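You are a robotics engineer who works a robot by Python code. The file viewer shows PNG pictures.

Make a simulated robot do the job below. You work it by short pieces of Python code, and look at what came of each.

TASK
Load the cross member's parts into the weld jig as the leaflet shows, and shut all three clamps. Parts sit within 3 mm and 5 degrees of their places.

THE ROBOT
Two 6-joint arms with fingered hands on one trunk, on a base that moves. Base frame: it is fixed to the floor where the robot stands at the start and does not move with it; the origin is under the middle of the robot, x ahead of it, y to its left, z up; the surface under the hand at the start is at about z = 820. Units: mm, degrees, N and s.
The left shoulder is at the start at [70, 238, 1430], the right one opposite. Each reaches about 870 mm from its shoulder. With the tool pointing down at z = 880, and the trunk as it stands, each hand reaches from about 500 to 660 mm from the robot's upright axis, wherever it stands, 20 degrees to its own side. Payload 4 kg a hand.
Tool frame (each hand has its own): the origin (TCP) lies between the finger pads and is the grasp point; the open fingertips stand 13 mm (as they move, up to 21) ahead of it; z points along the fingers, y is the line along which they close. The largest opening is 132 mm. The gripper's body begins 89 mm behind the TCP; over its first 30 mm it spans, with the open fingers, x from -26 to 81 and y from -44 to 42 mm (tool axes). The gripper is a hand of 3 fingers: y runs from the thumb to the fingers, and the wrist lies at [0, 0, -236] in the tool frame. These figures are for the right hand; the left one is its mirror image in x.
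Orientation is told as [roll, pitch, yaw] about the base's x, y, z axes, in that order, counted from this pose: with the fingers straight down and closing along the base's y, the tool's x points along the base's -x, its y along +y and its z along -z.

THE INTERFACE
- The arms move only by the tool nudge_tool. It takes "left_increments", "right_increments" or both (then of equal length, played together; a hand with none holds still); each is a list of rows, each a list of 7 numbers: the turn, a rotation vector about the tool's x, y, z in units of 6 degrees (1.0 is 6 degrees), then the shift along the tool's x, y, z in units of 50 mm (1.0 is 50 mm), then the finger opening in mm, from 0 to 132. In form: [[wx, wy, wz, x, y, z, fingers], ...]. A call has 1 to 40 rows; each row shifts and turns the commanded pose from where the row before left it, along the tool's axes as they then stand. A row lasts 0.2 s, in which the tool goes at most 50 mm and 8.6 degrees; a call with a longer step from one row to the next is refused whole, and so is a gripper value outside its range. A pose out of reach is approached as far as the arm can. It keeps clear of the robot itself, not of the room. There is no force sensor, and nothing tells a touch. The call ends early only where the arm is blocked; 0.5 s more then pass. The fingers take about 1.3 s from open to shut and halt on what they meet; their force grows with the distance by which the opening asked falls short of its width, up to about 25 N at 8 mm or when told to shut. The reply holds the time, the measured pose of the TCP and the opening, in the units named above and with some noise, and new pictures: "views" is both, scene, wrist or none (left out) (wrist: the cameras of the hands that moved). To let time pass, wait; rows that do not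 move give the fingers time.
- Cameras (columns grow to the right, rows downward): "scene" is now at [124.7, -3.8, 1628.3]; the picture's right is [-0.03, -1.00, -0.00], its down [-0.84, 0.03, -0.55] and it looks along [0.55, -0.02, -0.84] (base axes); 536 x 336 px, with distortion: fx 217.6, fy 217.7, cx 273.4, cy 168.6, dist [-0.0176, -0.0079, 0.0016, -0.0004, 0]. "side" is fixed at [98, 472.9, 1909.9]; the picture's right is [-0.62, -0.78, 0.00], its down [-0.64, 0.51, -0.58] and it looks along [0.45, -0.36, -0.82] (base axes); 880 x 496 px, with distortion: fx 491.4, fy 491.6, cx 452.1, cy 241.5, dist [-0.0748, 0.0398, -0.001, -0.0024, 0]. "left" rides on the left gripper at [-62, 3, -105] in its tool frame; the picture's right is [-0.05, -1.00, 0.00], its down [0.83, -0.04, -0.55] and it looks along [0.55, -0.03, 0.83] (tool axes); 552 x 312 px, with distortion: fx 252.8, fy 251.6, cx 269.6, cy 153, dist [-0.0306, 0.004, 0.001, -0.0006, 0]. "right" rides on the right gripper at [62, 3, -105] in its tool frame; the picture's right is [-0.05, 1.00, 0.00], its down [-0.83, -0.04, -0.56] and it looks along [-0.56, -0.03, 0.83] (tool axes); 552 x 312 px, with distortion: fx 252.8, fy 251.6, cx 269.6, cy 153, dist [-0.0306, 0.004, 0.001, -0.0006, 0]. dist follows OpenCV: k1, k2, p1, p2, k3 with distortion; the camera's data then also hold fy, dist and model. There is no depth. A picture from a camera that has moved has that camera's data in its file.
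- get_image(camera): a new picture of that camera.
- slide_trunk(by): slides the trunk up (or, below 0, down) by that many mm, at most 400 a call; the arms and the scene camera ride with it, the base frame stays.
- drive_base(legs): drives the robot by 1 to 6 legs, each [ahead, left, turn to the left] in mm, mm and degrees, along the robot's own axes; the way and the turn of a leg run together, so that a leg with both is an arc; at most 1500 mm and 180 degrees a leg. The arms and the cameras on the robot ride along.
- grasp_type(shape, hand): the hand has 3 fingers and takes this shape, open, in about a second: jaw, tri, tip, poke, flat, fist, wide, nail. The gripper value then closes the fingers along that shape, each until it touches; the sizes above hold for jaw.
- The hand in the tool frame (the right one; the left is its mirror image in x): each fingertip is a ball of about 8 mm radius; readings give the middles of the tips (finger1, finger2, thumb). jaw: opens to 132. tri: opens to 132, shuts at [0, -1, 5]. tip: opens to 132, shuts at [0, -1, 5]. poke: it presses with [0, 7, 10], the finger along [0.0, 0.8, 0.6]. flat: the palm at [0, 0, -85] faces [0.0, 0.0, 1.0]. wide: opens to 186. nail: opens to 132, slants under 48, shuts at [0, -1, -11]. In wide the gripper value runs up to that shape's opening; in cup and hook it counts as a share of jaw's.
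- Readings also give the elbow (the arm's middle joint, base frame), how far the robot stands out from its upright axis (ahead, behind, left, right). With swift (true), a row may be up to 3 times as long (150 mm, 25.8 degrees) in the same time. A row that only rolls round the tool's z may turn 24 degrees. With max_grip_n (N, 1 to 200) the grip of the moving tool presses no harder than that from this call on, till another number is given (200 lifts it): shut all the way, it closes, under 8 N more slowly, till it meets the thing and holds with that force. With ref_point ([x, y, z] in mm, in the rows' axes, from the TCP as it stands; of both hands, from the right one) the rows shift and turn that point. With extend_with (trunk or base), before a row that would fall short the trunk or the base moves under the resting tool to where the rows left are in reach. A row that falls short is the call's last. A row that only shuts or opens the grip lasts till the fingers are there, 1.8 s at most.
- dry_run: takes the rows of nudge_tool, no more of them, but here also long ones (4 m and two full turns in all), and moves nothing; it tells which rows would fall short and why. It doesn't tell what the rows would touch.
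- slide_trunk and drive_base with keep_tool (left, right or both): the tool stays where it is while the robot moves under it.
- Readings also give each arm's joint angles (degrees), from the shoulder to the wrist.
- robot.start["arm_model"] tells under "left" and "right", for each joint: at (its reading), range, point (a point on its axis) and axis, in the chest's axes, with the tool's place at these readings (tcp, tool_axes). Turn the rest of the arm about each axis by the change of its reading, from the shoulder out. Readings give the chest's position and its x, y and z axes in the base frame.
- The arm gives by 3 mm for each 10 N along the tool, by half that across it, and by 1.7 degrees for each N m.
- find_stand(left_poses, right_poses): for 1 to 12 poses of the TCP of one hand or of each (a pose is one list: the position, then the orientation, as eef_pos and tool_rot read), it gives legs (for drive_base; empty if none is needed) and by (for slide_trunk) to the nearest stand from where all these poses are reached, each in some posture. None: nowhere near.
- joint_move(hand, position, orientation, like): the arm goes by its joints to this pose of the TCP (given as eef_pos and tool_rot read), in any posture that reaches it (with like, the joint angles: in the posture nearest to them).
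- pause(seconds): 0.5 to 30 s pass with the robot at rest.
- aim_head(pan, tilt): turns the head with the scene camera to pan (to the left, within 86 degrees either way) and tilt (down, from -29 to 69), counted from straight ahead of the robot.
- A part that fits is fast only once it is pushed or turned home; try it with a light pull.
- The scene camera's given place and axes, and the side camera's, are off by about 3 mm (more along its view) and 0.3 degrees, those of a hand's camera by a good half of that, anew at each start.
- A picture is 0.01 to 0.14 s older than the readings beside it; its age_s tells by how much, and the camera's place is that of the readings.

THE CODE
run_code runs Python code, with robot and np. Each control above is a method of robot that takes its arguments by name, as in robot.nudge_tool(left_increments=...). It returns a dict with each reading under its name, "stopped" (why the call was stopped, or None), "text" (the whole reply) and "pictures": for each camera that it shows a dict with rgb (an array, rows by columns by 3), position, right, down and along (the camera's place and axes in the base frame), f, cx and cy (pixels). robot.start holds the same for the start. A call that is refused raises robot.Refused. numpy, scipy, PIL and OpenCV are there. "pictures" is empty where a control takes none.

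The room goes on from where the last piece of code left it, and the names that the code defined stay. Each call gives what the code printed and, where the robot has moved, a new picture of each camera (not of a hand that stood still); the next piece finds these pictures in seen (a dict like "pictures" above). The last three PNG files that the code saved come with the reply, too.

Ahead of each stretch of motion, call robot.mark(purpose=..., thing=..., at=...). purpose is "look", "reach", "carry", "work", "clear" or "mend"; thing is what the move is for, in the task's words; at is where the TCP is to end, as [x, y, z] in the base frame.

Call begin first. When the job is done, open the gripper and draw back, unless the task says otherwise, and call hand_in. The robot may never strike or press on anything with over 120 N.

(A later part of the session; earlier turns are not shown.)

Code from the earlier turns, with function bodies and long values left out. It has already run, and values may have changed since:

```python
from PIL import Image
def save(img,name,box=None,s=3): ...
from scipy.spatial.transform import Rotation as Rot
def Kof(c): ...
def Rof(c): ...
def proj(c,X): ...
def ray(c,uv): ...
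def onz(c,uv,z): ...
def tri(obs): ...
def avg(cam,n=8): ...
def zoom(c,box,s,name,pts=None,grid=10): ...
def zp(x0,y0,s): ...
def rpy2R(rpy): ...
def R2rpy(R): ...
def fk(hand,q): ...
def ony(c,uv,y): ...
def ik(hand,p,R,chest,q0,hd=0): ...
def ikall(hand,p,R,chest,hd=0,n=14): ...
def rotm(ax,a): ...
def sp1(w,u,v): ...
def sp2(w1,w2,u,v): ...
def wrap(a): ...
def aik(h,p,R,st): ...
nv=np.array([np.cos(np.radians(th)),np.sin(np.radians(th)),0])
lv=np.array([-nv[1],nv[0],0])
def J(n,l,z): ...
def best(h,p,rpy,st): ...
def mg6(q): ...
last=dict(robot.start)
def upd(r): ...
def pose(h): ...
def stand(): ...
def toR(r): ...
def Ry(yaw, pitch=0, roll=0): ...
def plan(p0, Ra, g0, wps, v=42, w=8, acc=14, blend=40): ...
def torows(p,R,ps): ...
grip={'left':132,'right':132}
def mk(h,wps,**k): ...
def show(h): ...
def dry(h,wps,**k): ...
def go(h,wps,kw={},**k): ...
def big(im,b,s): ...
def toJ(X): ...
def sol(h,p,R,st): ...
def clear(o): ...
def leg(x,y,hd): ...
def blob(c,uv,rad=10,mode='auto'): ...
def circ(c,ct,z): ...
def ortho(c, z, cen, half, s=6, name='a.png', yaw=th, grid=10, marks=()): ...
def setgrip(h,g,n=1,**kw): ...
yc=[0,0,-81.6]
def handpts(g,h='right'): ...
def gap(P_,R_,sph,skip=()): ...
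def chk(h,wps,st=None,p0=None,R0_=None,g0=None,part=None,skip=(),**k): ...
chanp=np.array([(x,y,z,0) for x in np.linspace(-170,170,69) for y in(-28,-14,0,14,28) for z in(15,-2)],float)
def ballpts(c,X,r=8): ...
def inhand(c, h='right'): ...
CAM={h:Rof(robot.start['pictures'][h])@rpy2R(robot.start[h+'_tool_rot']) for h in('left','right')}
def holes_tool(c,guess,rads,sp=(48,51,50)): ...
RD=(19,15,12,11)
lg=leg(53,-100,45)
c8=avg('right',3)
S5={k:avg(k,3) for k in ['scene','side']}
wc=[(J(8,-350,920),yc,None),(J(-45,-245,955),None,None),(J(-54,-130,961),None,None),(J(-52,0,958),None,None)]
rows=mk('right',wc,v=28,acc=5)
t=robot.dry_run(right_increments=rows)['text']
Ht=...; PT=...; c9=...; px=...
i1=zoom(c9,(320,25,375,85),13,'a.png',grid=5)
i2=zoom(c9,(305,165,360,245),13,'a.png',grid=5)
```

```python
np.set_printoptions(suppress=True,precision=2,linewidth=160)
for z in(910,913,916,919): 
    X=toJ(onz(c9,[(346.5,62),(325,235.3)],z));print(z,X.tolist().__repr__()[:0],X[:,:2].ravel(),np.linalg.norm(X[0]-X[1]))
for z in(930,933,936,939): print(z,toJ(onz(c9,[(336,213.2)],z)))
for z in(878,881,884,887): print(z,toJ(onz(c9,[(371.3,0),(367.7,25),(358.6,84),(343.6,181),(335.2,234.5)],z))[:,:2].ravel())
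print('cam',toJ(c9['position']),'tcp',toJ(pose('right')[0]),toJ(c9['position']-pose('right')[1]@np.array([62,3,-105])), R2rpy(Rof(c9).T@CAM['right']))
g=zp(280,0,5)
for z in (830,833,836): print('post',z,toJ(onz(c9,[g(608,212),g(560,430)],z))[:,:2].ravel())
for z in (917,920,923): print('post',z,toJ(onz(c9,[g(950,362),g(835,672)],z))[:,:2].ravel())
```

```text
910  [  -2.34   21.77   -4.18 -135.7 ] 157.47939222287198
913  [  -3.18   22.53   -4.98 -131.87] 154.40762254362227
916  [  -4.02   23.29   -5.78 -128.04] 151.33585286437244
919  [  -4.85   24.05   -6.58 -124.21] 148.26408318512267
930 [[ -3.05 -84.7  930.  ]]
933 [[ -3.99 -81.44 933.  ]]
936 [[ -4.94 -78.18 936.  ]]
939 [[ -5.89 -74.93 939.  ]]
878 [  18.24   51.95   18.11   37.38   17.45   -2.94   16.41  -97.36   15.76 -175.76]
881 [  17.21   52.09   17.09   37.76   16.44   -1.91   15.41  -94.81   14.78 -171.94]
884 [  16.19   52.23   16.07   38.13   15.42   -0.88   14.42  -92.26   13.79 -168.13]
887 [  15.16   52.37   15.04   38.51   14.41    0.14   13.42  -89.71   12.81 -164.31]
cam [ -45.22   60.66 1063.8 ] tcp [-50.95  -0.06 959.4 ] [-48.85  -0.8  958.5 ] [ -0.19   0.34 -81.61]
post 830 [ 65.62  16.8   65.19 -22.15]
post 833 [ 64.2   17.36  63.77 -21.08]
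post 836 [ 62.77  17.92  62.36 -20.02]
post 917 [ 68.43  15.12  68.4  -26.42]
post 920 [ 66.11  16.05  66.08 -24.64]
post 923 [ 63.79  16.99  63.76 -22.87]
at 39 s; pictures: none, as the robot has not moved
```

```python
def Jd(n,l,z): return n*nv+l*lv+np.array([0,0,z])
def campose(c,h='right'):
    R=Rof(c).T@CAM[h];return c['position']-R@np.array([62*(1 if h=='right' else -1),3,-105]),R
def gofrom(h,p,R,wps,kw={},**k):
    rows=torows(p,R,plan(p,R,grip[h],wps,**k))
    for i in range(0,len(rows),40):
        r=upd(robot.nudge_tool(**{h+'_increments':rows[i:i+40]},**kw))
        if r.get('stopped'): break
    grip[h]=rows[-1][6];show(h);print('  rows',len(rows),'J',toJ(pose(h)[0]),'aim',toJ(np.array(wps[-1][0])))
    Rl=[toR(w[1]) for w in wps if w[1] is not None];cmd[h]=(np.array(wps[-1][0],float),Rl[-1] if Rl else R);return r
cmd={}
p9,R9=campose(c9)
gofrom('right',p9,R9,[(p9+Jd(45,0,-1),[0,0,-82.45],None,16),(p9+Jd(45,0,-3.5),None,None,4)],acc=5,blend=2)
c10=avg('right',4);zoom(c10,(170,0,400,312),4.5,'a.png');print(toJ(campose(c10)[0]),R2rpy(campose(c10)[1]))
s_=avg('side',3);zoom(s_,(425,220,565,355),9,'b.png',grid=5)
```

```text
right [495.7  23.5 955.5] [  0.1  -0.1 -82.4] w 49.5 q [  -3.3   -2.2    0.   105.    -2.5 -101.5   36.9] chest [  52.1  -96.9 1480.3] t 40.7
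  rows 6 J [ -4.33   0.13 955.5 ] aim [ -3.59  -0.72 954.95]
[ -5.1   -0.52 955.67] [  0.21  -0.08 -82.59]
at 41 s; pictures: scene, right, side, a.png, b.png
```

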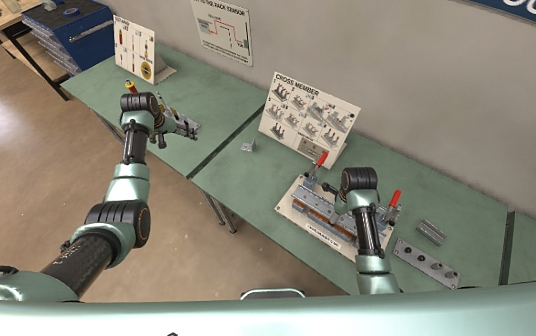

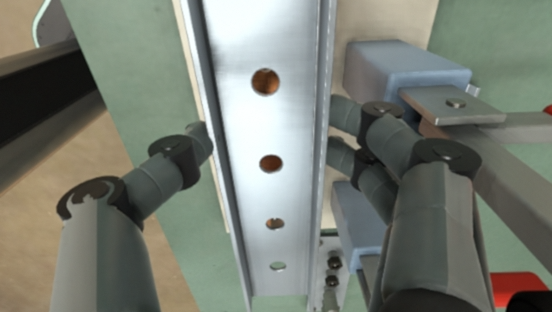

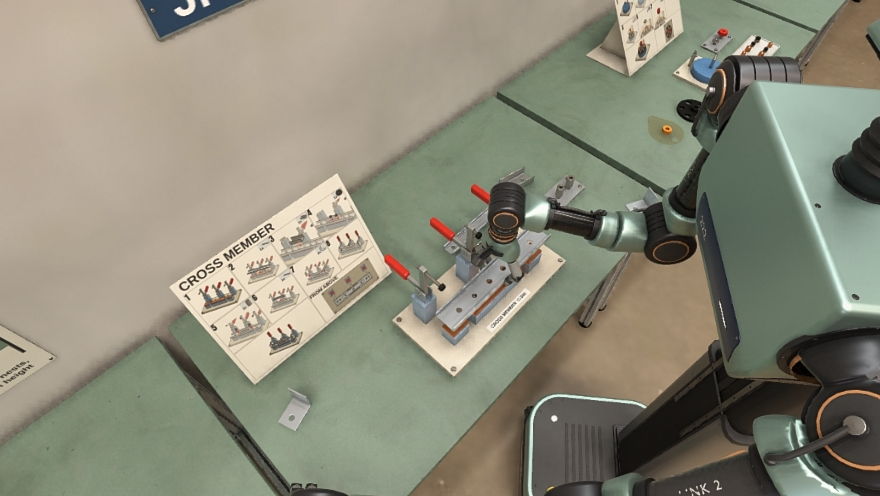

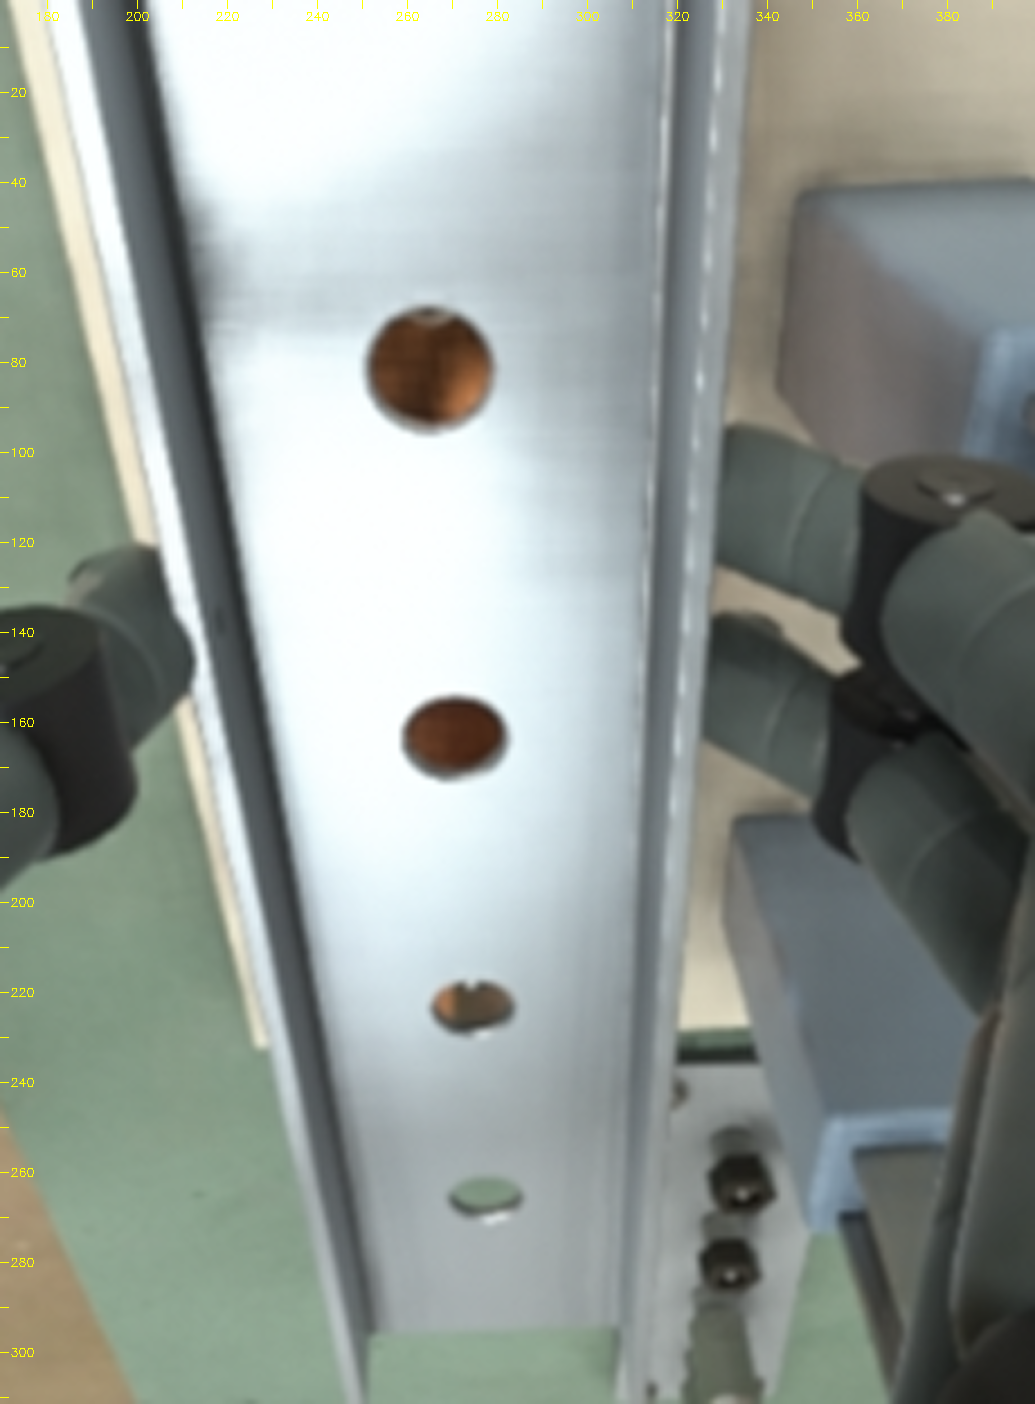

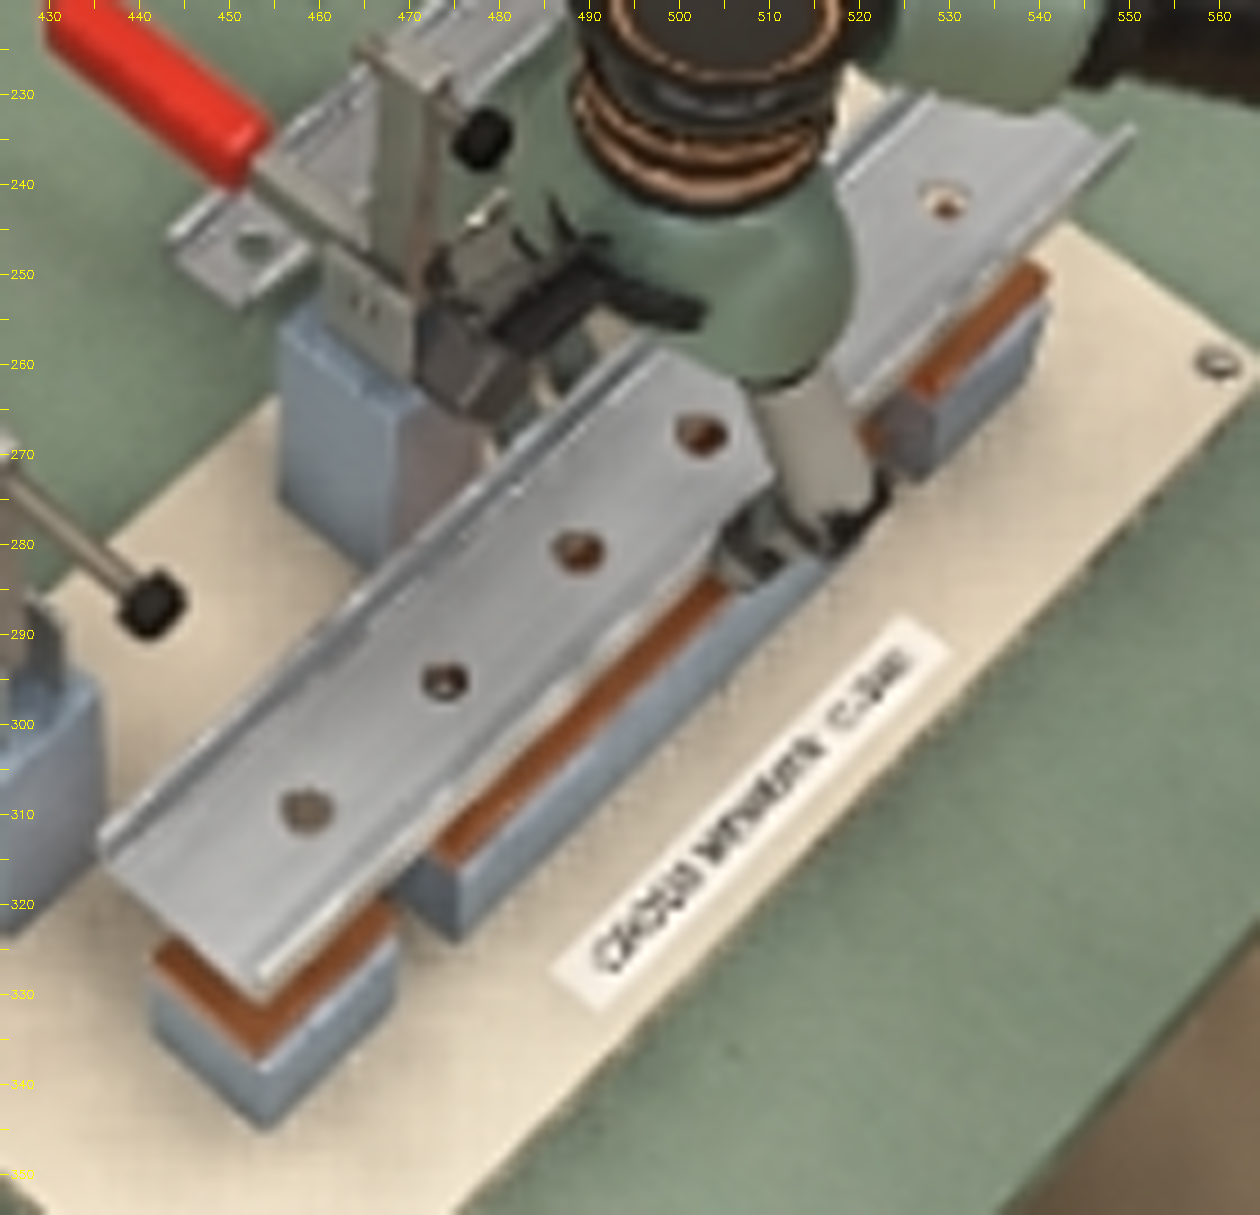

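```python
X,er=tri([(c9,(335.6,213.3)),(c10,(274,218.3))]);print(toJ(X),er)
p,R=cmd['right']
gofrom('right',p,R,[(p+Jd(0,0,-12),None,None,4),(p+Jd(0,0,-32),None,None,8),(p+Jd(0,0,-44),None,None,5),(p+Jd(0,0,-52),None,None,6)],acc=4,blend=2)
c11=avg('right',4);zoom(c11,(170,0,400,312),4.5,'a.png');print(toJ(campose(c11)[0]),R2rpy(campose(c11)[1]))
s_=avg('side',3);zoom(s_,(425,220,565,355),9,'b.png',grid=5)
```

```text
[ -7.18 -71.5  942.35] [array([0. , 0.1]), array([-0. , -0.1])]
right [494.2  24.4 905.1] [  0.   -0.2 -82.4] w 49.5 q [ -3.4  -2.    0.   96.1  -2.2 -92.5  37.3] chest [  51.9  -96.8 1480.3] t 42.9
  rows 10 J [ -5.68   1.24 905.1 ] aim [ -3.59  -0.72 902.95]
[ -3.76  -0.88 905.77] [  0.18  -0.17 -82.48]
at 43 s; pictures: scene, right, side, a.png, b.png
```

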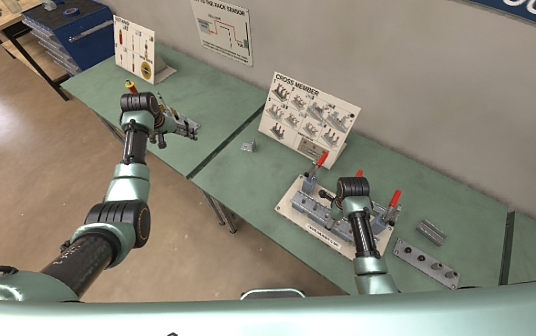

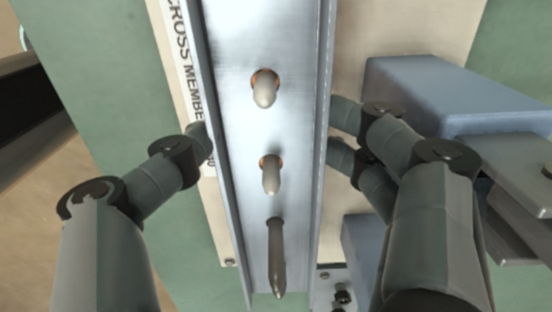

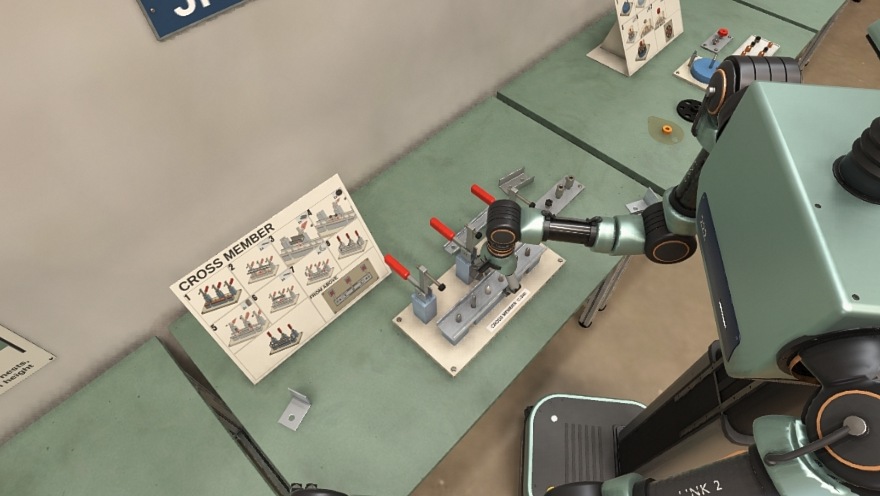

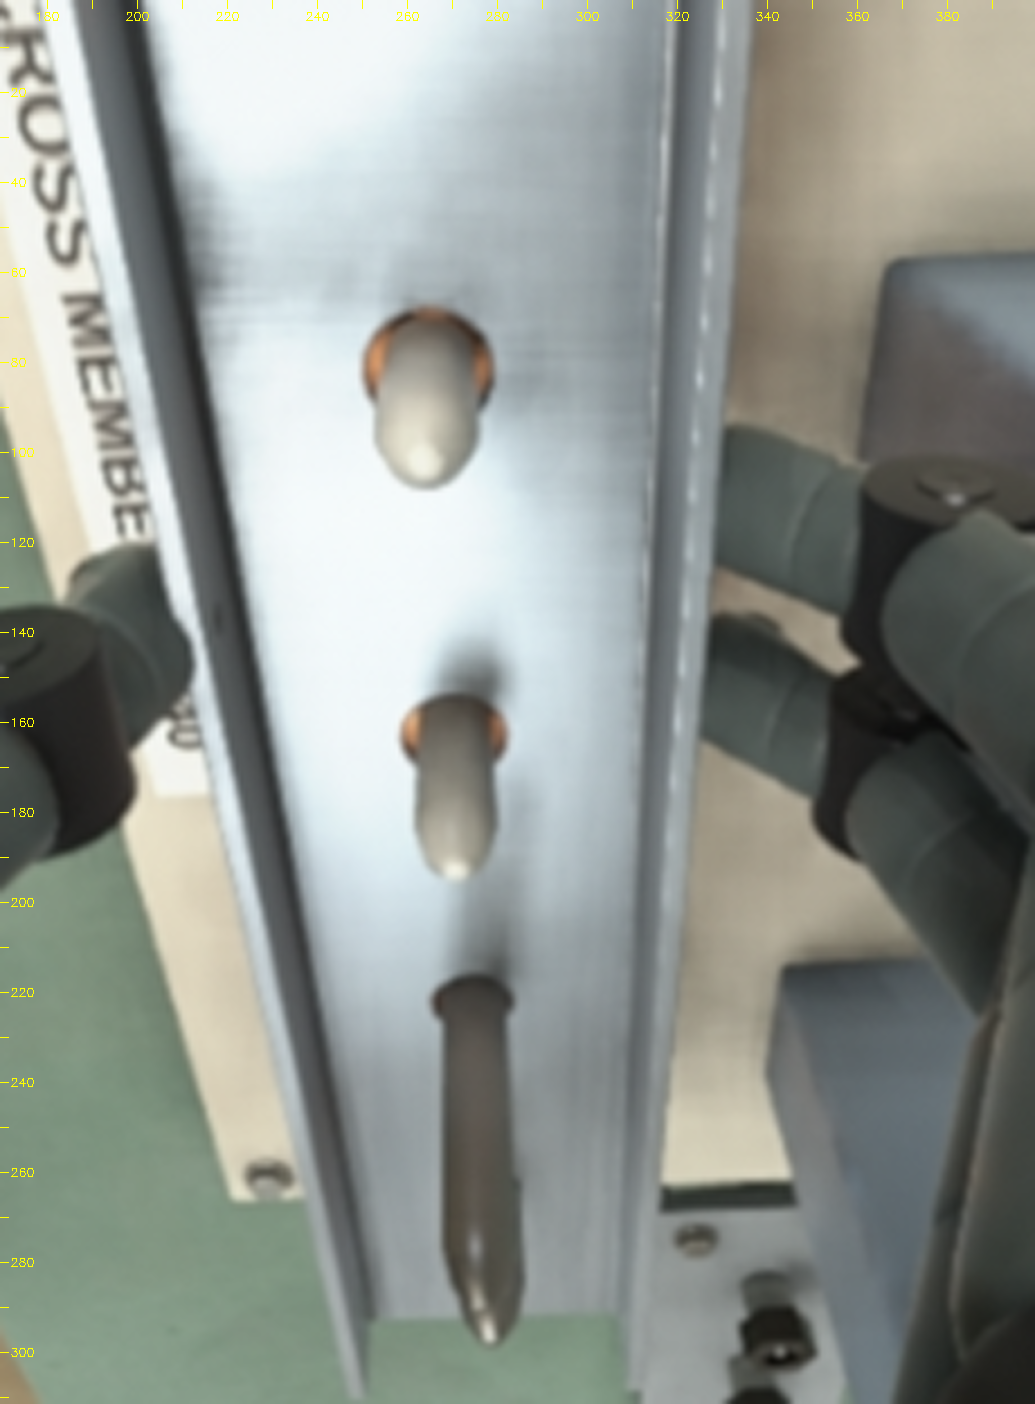

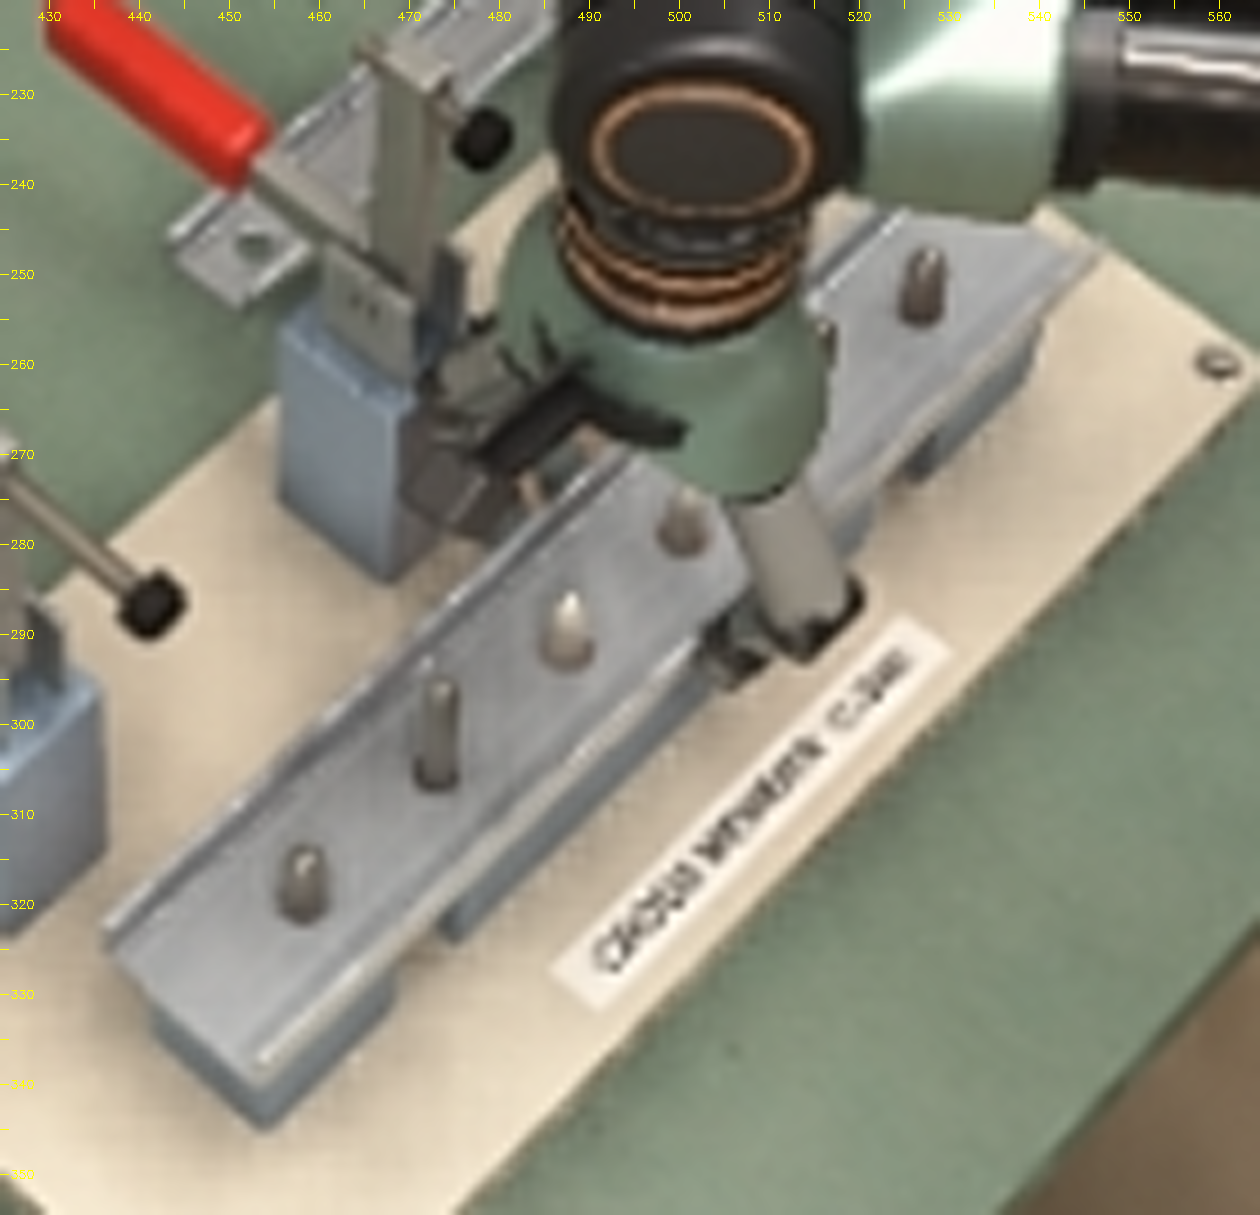

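```python
p,R=cmd['right']
gofrom('right',p,R,[(p+Jd(0,0,-2.5),None,None,3)],acc=4)
c_=avg('right',2);print(toJ(campose(c_)[0]))
robot.mark(purpose='clear',thing='long channel',at=[float(v) for v in J(-50,-100,962)])
setgrip('right',68)
c12=avg('right',4);zoom(c12,(170,0,400,312),4.5,'a.png');print(toJ(campose(c12)[0]),R2rpy(campose(c12)[1]))
e2=zp(0,0,2.8)
print(onz(c8,[e2(1183,213)],823),onz(c8,[e2(1268,343),e2(1475,0)],848),onz(c8,[e2(1125,292),e2(1250,0)],848))
```

```text
right [494.2  24.4 904.8] [  0.1  -0.1 -82.4] w 49.5 q [ -3.3  -1.8   0.   95.8  -2.  -92.3  37.3] chest [  53.1  -96.5 1480.2] t 43.4
  rows 1 J [ -5.68   1.24 904.8 ] aim [ -3.59  -0.72 900.45]
[ -3.69  -0.93 905.48]
right [495.3  21.9 902.1] [  0.   -0.2 -82.4] w 68.1 q [ -3.4  -1.8   0.   95.3  -2.  -91.8  37.4] chest [  52.5  -95.7 1480.4] t 44.7
  tips [[12.3, 42.4, 5.4], [-12.3, 42.4, 5.9], [-0.7, -42.8, 5.1]]
[ -5.8   -0.19 901.02] [  0.19  -0.12 -82.59]
[[ 743.08 -312.77  823.  ]] [[ 765.12 -337.72  848.  ]
 [ 769.57 -256.96  848.  ]] [[ 720.9  -328.08  848.  ]
 [ 722.19 -263.09  848.  ]]
at 45 s; pictures: scene, right, side, a.png
```

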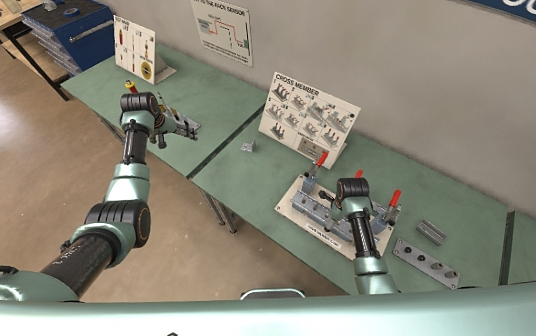

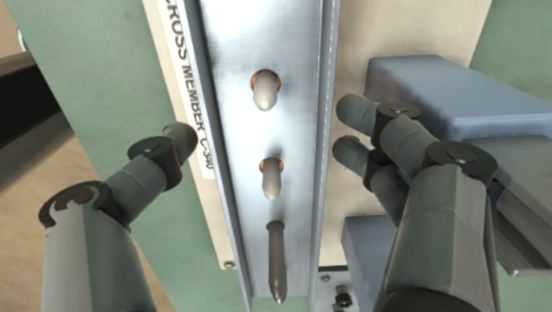

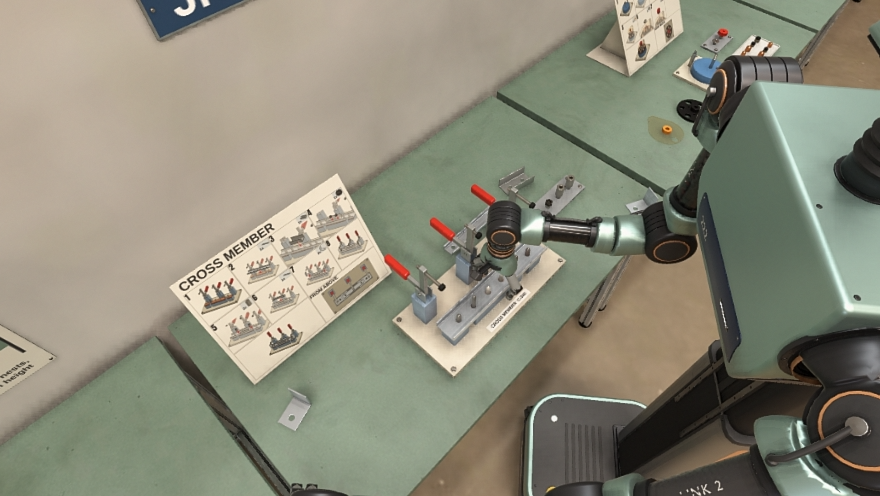

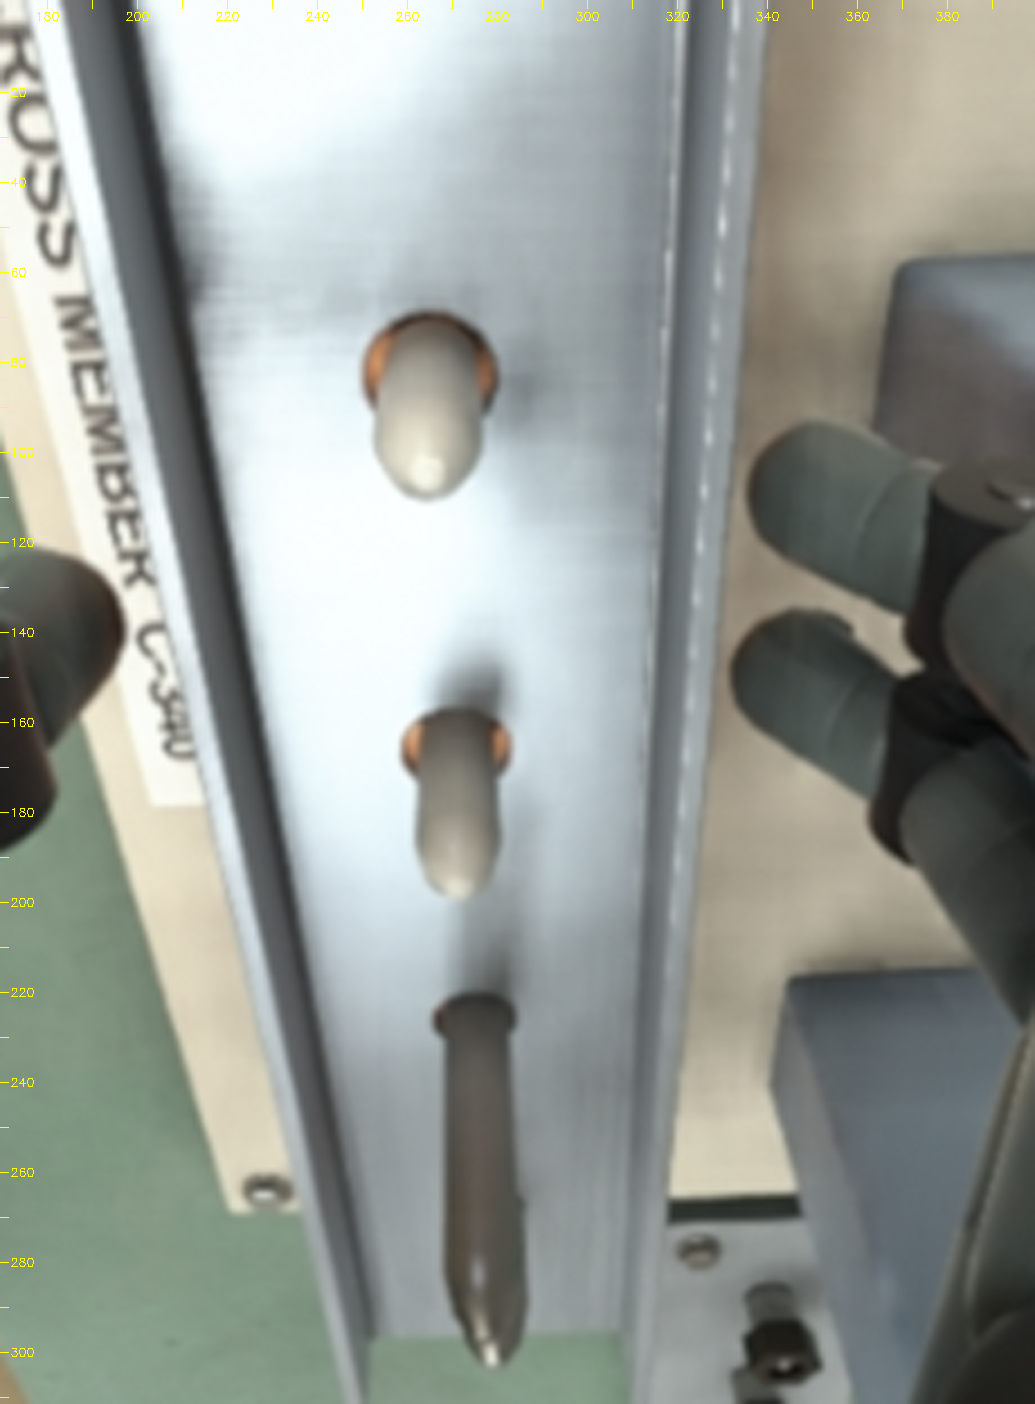

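```python
O=J(-5.4,0,0);th=7.6
nv=np.array([np.cos(np.radians(th)),np.sin(np.radians(th)),0]);lv=np.array([-nv[1],nv[0],0]);print(O)
BOX={}
for i,l_ in enumerate((151,0,-151)):
    BOX['post%d'%i]=((68,110),(l_-19,l_+19),(830,923));BOX['cheek%d'%i]=((72,106),(l_-13,l_+13),(920,955))
    BOX['arm%d'%i]=((75,96),(l_-6,l_+6),(950,1053));BOX['pad%d'%i]=(((22,54,22)[i],100),(l_-8,l_+8),(1028,1048))
    BOX['handle%d'%i]=((105,212),(l_-11,l_+11),(938,981))
BOX['blocks']=((-20,20),(-166,166),(830,891));BOX['chan']=((-28,28),(-170,170),(891,907))
for l_,z in((125,919),(75,940),(24,919),(-24,919),(-75,940),(-125,919)): BOX['pin%d'%l_]=((-5,5),(l_-5,l_+5),(880,z))
obs=np.array([J(85,l_,z) for l_ in(-151,0,151) for z in(1000,1025,1050)]+[J(n_,l_,1038) for l_,n_ in((-151,30),(-151,55),(0,62),(151,30),(151,55))])
yj=[0,0,-82.4];Uc=np.array([744,-289.5,0]);print(toJ(Uc))
wu=[(J(-2,0,945),None,None,22),(J(-52,-25,966),None,None),(J(-55,-190,968),None,None),(J(40,-290,940),None,None),(Uc+[0,0,905],[0,0,-93.6],None)]
chk('right',wu,blend=45)
```

```text
[494.66  23.21   0.  ]
[ 205.79 -342.94    0.  ]
[ -0.  -1. 913.] (21, 127) (6, 'chan') 
[ -2.  -1. 933.] (18, 147) (12, 'pad1') 
[-16.  -7. 951.] (15, 168) (17, 'pad1') 
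[-44. -25. 963.] (13, 194) (30, 'pin-75') 
[-53. -64. 966.] (13, 204) (14, 'pin-75') 
[ -53. -105.  967.] (16, 191) (18, 'pin-75') 
[ -54. -146.  967.] (20, 186) (15, 'pad2') 
[ -48. -186.  966.] (20, 185) (15, 'pad2') 
[ -26. -220.  960.] (24, 181) (32, 'pad2') 
[   1. -249.  951.] (25, 181) (15, 'pad2') 
[  31. -277.  943.] (25, 188) (34, 'pad2') 
[  65. -297.  935.] (30, 190) (54, 'pad2') 
[ 103. -310.  927.] (39, 196) (68, 'pad2') 
[ 142. -322.  919.] (48, 209) (88, 'handle2') 
[ 175. -333.  911.] (46, 226) (96, 'handle2') 
[ 197. -340.  907.] (45, 236) (101, 'handle2') 
[ 206. -343.  905.] (45, 238) (104, 'handle2')
at 45 s; pictures: none, as the robot has not moved
```

```python
def est(h='right',c=None):
    p,R=pose(h)
    if c is None: c=robot.get_image(camera=h)['pictures'][h]
    p2,R2=campose(c,h);return (p+p2)/2,Rot.from_matrix([R,R2]).mean().as_matrix()
def mv(h,wps,kw={},**k):
    p,R=est(h);return gofrom(h,p,R,wps,kw,**k)
robot.mark(purpose='reach',thing='short U reinforcement',at=[744,-289.5,845])
wu=[(J(-2,0,945),None,None,22),(J(-54,-25,966),None,None),(J(-58,-200,968),None,None),(J(40,-300,940),None,None),(Uc+[0,0,900],[0,0,-93.6],None)]
mv('right',wu,blend=45,acc=10)
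c13=avg('right',4);zoom(c13,(0,0,552,312),2.8,'a.png')
```

```text
right [ 745.8 -289.4  899.3] [ -0.1  -0.2 -93.5] w 68.1 q [  1.7  47.7   0.   56.   52.  -69.3  22.4] chest [  54.4  -97.1 1479.7] t 49.3
  rows 18 J [ 207.59 -343.08  899.3 ] aim [ 205.79 -342.94  900.  ]
at 49 s; pictures: scene, right, side, a.png
```

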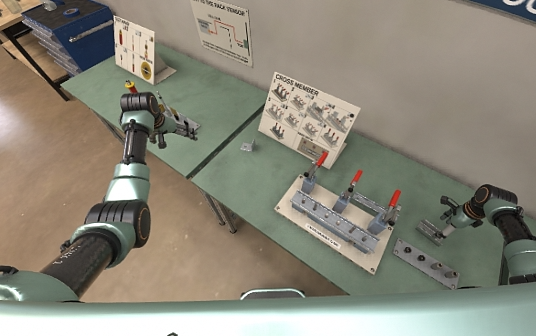

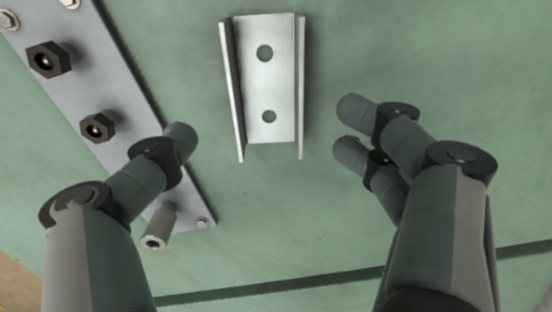

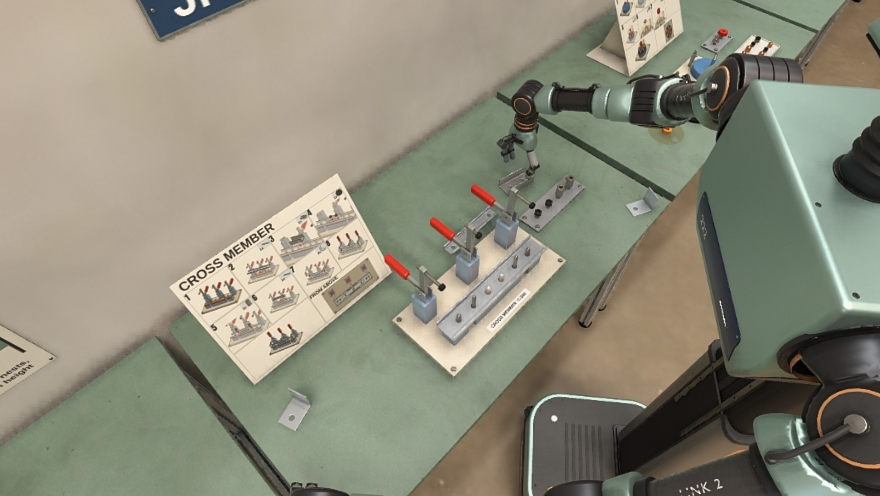

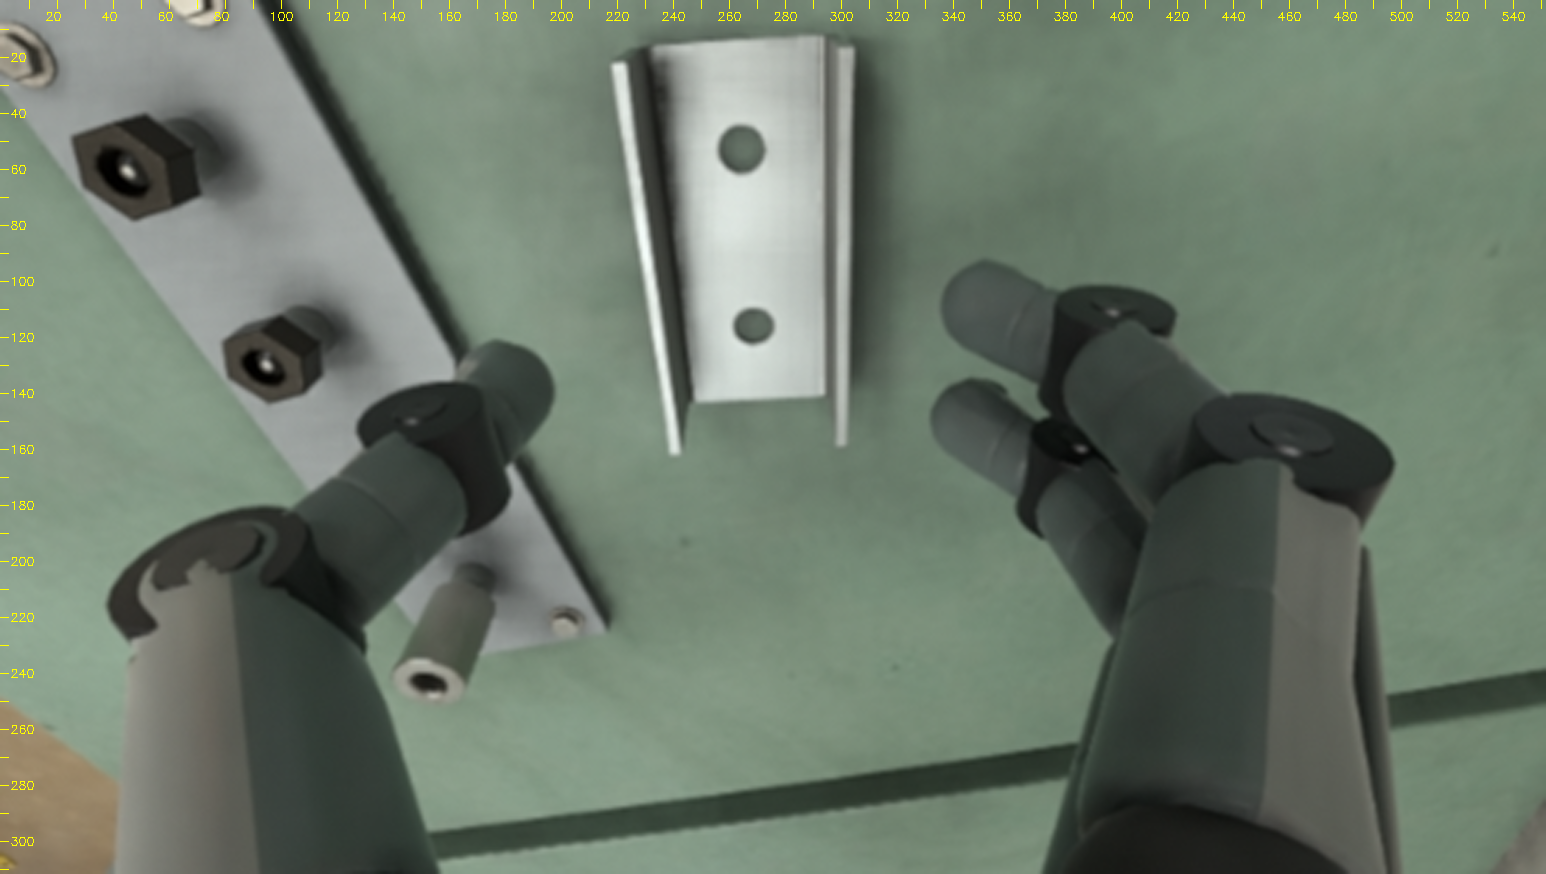

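```python
e=zp(0,0,2.8)
ctU=[blob(c13,e(741,149),12),blob(c13,e(753,326),11)]
for z in(821,823,825):
    B=[circ(c13,ct,z) for ct in ctU];print(z,[(b_[0],round(b_[1],1)) for b_ in B],np.linalg.norm(B[0][0]-B[1][0]))
print('web',onz(c13,[e(652,46),e(825,36),e(692,402),e(825,394)],823))
for z in(846,848,850): print(z,onz(c13,[e(611,63),e(854,46),e(669,455),e(848,445)],z)[:,:2].ravel())
print(campose(c13)[0],R2rpy(campose(c13)[1]))
zoom(c13,(15,30,135,155),10,'a.png',grid=5);zoom(c13,(125,190,195,260),12,'b.png',grid=5)
```

```text
821 [(array([ 744.98, -266.66,  821.  ]), np.float64(11.7)), (array([ 742.33, -314.9 ,  821.  ]), np.float64(11.5))] 48.3127464253247
823 [(array([ 745.07, -266.23,  823.  ]), np.float64(11.6)), (array([ 742.45, -313.94,  823.  ]), np.float64(11.4))] 47.78416057821525
825 [(array([ 745.15, -265.81,  825.  ]), np.float64(11.4)), (array([ 742.56, -312.99,  825.  ]), np.float64(11.3))] 47.2555747311062
web [[ 727.7  -241.28  823.  ]
 [ 766.85 -243.73  823.  ]
 [ 721.13 -336.67  823.  ]
 [ 760.97 -338.42  823.  ]]
846 [ 722.16 -241.61  770.68 -244.11  716.04 -339.12  765.2  -341.38]
848 [ 722.54 -241.43  770.45 -243.9   716.51 -337.71  765.04 -339.94]
850 [ 722.93 -241.26  770.22 -243.7   716.98 -336.3   764.89 -338.5 ]
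[ 746.12 -289.88  899.03] [  0.08  -0.21 -93.62]
at 49 s; pictures: a.png, b.png
```

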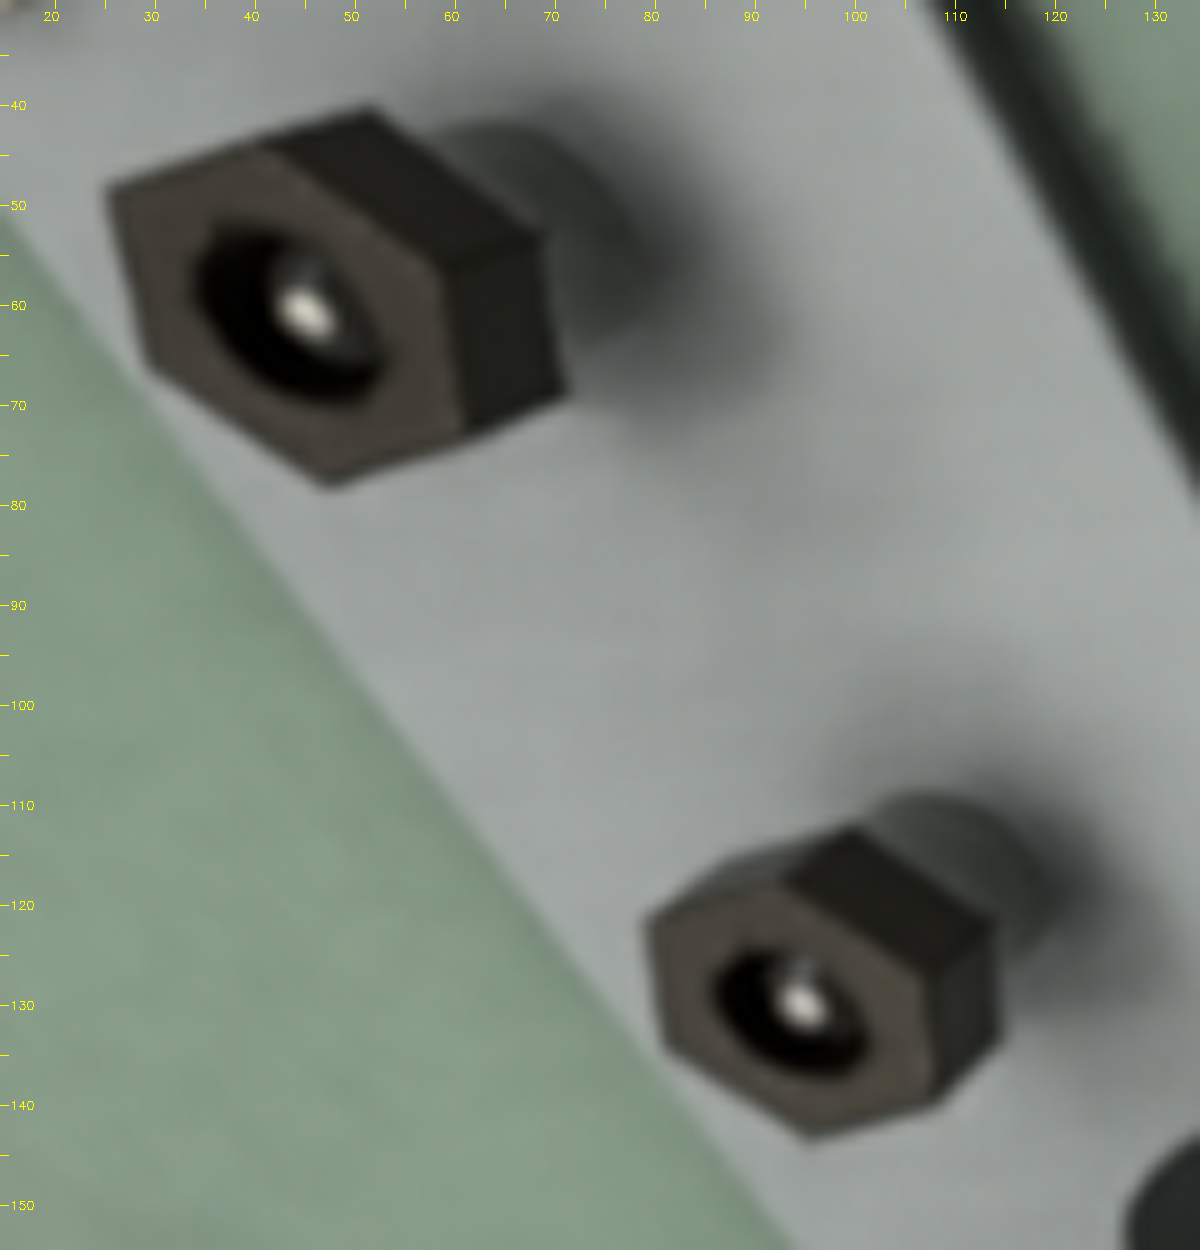

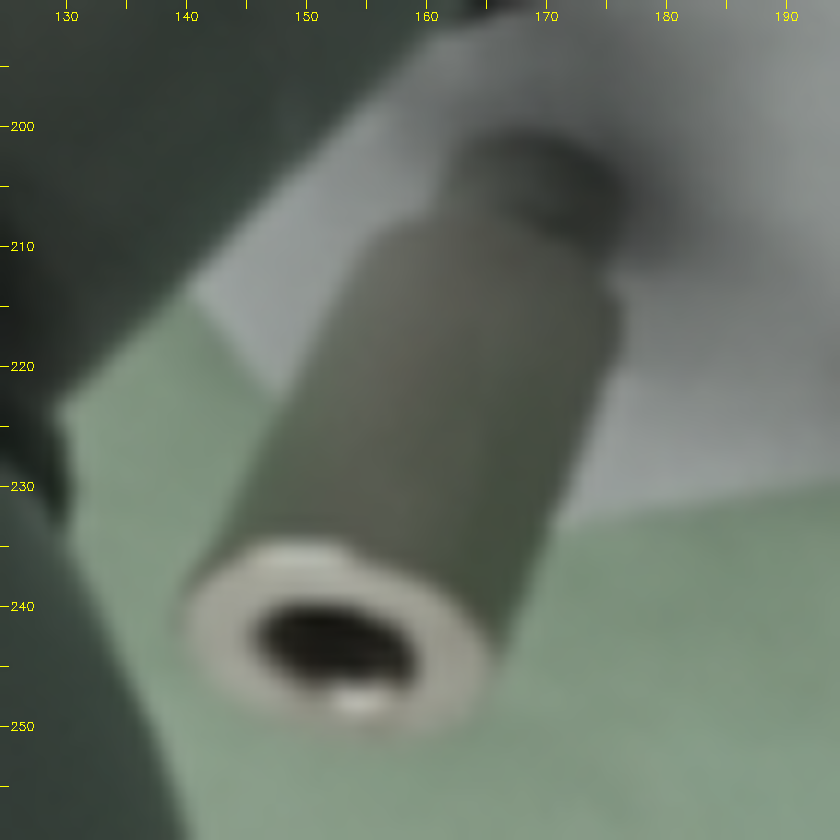

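```python
p,R=campose(c13)
gofrom('right',p,R,[((744.2,-290.4,844.3),[0,0,-93.3],None)],v=24,acc=8)
setgrip('right',0)
c14=avg('right',3);print(campose(c14)[0]);zoom(c14,(0,0,552,312),2.8,'a.png')
```

```text
right [ 742.1 -288.8  845.6] [  0.    0.2 -93.1] w 68.1 q [ 10.6  41.1   0.   38.4  47.2 -62.1  12.5] chest [  54.1  -97.2 1479.7] t 50.8
  rows 5 J [ 204.  -342.   845.6] aim [ 205.87 -343.86  844.3 ]
right [ 742.1 -287.3  844.5] [  0.    0.1 -93.1] w 42.9 q [ 10.9  41.1   0.   38.1  47.1 -62.   12.3] chest [  54.6  -97.1 1479.7] t 52.3
  tips [[12.6, 31.1, 5.2], [-12.0, 29.2, 4.5], [-0.3, -28.3, 3.8]]
[ 742.   -290.53  845.56]
at 52 s; pictures: scene, right, side, a.png
```

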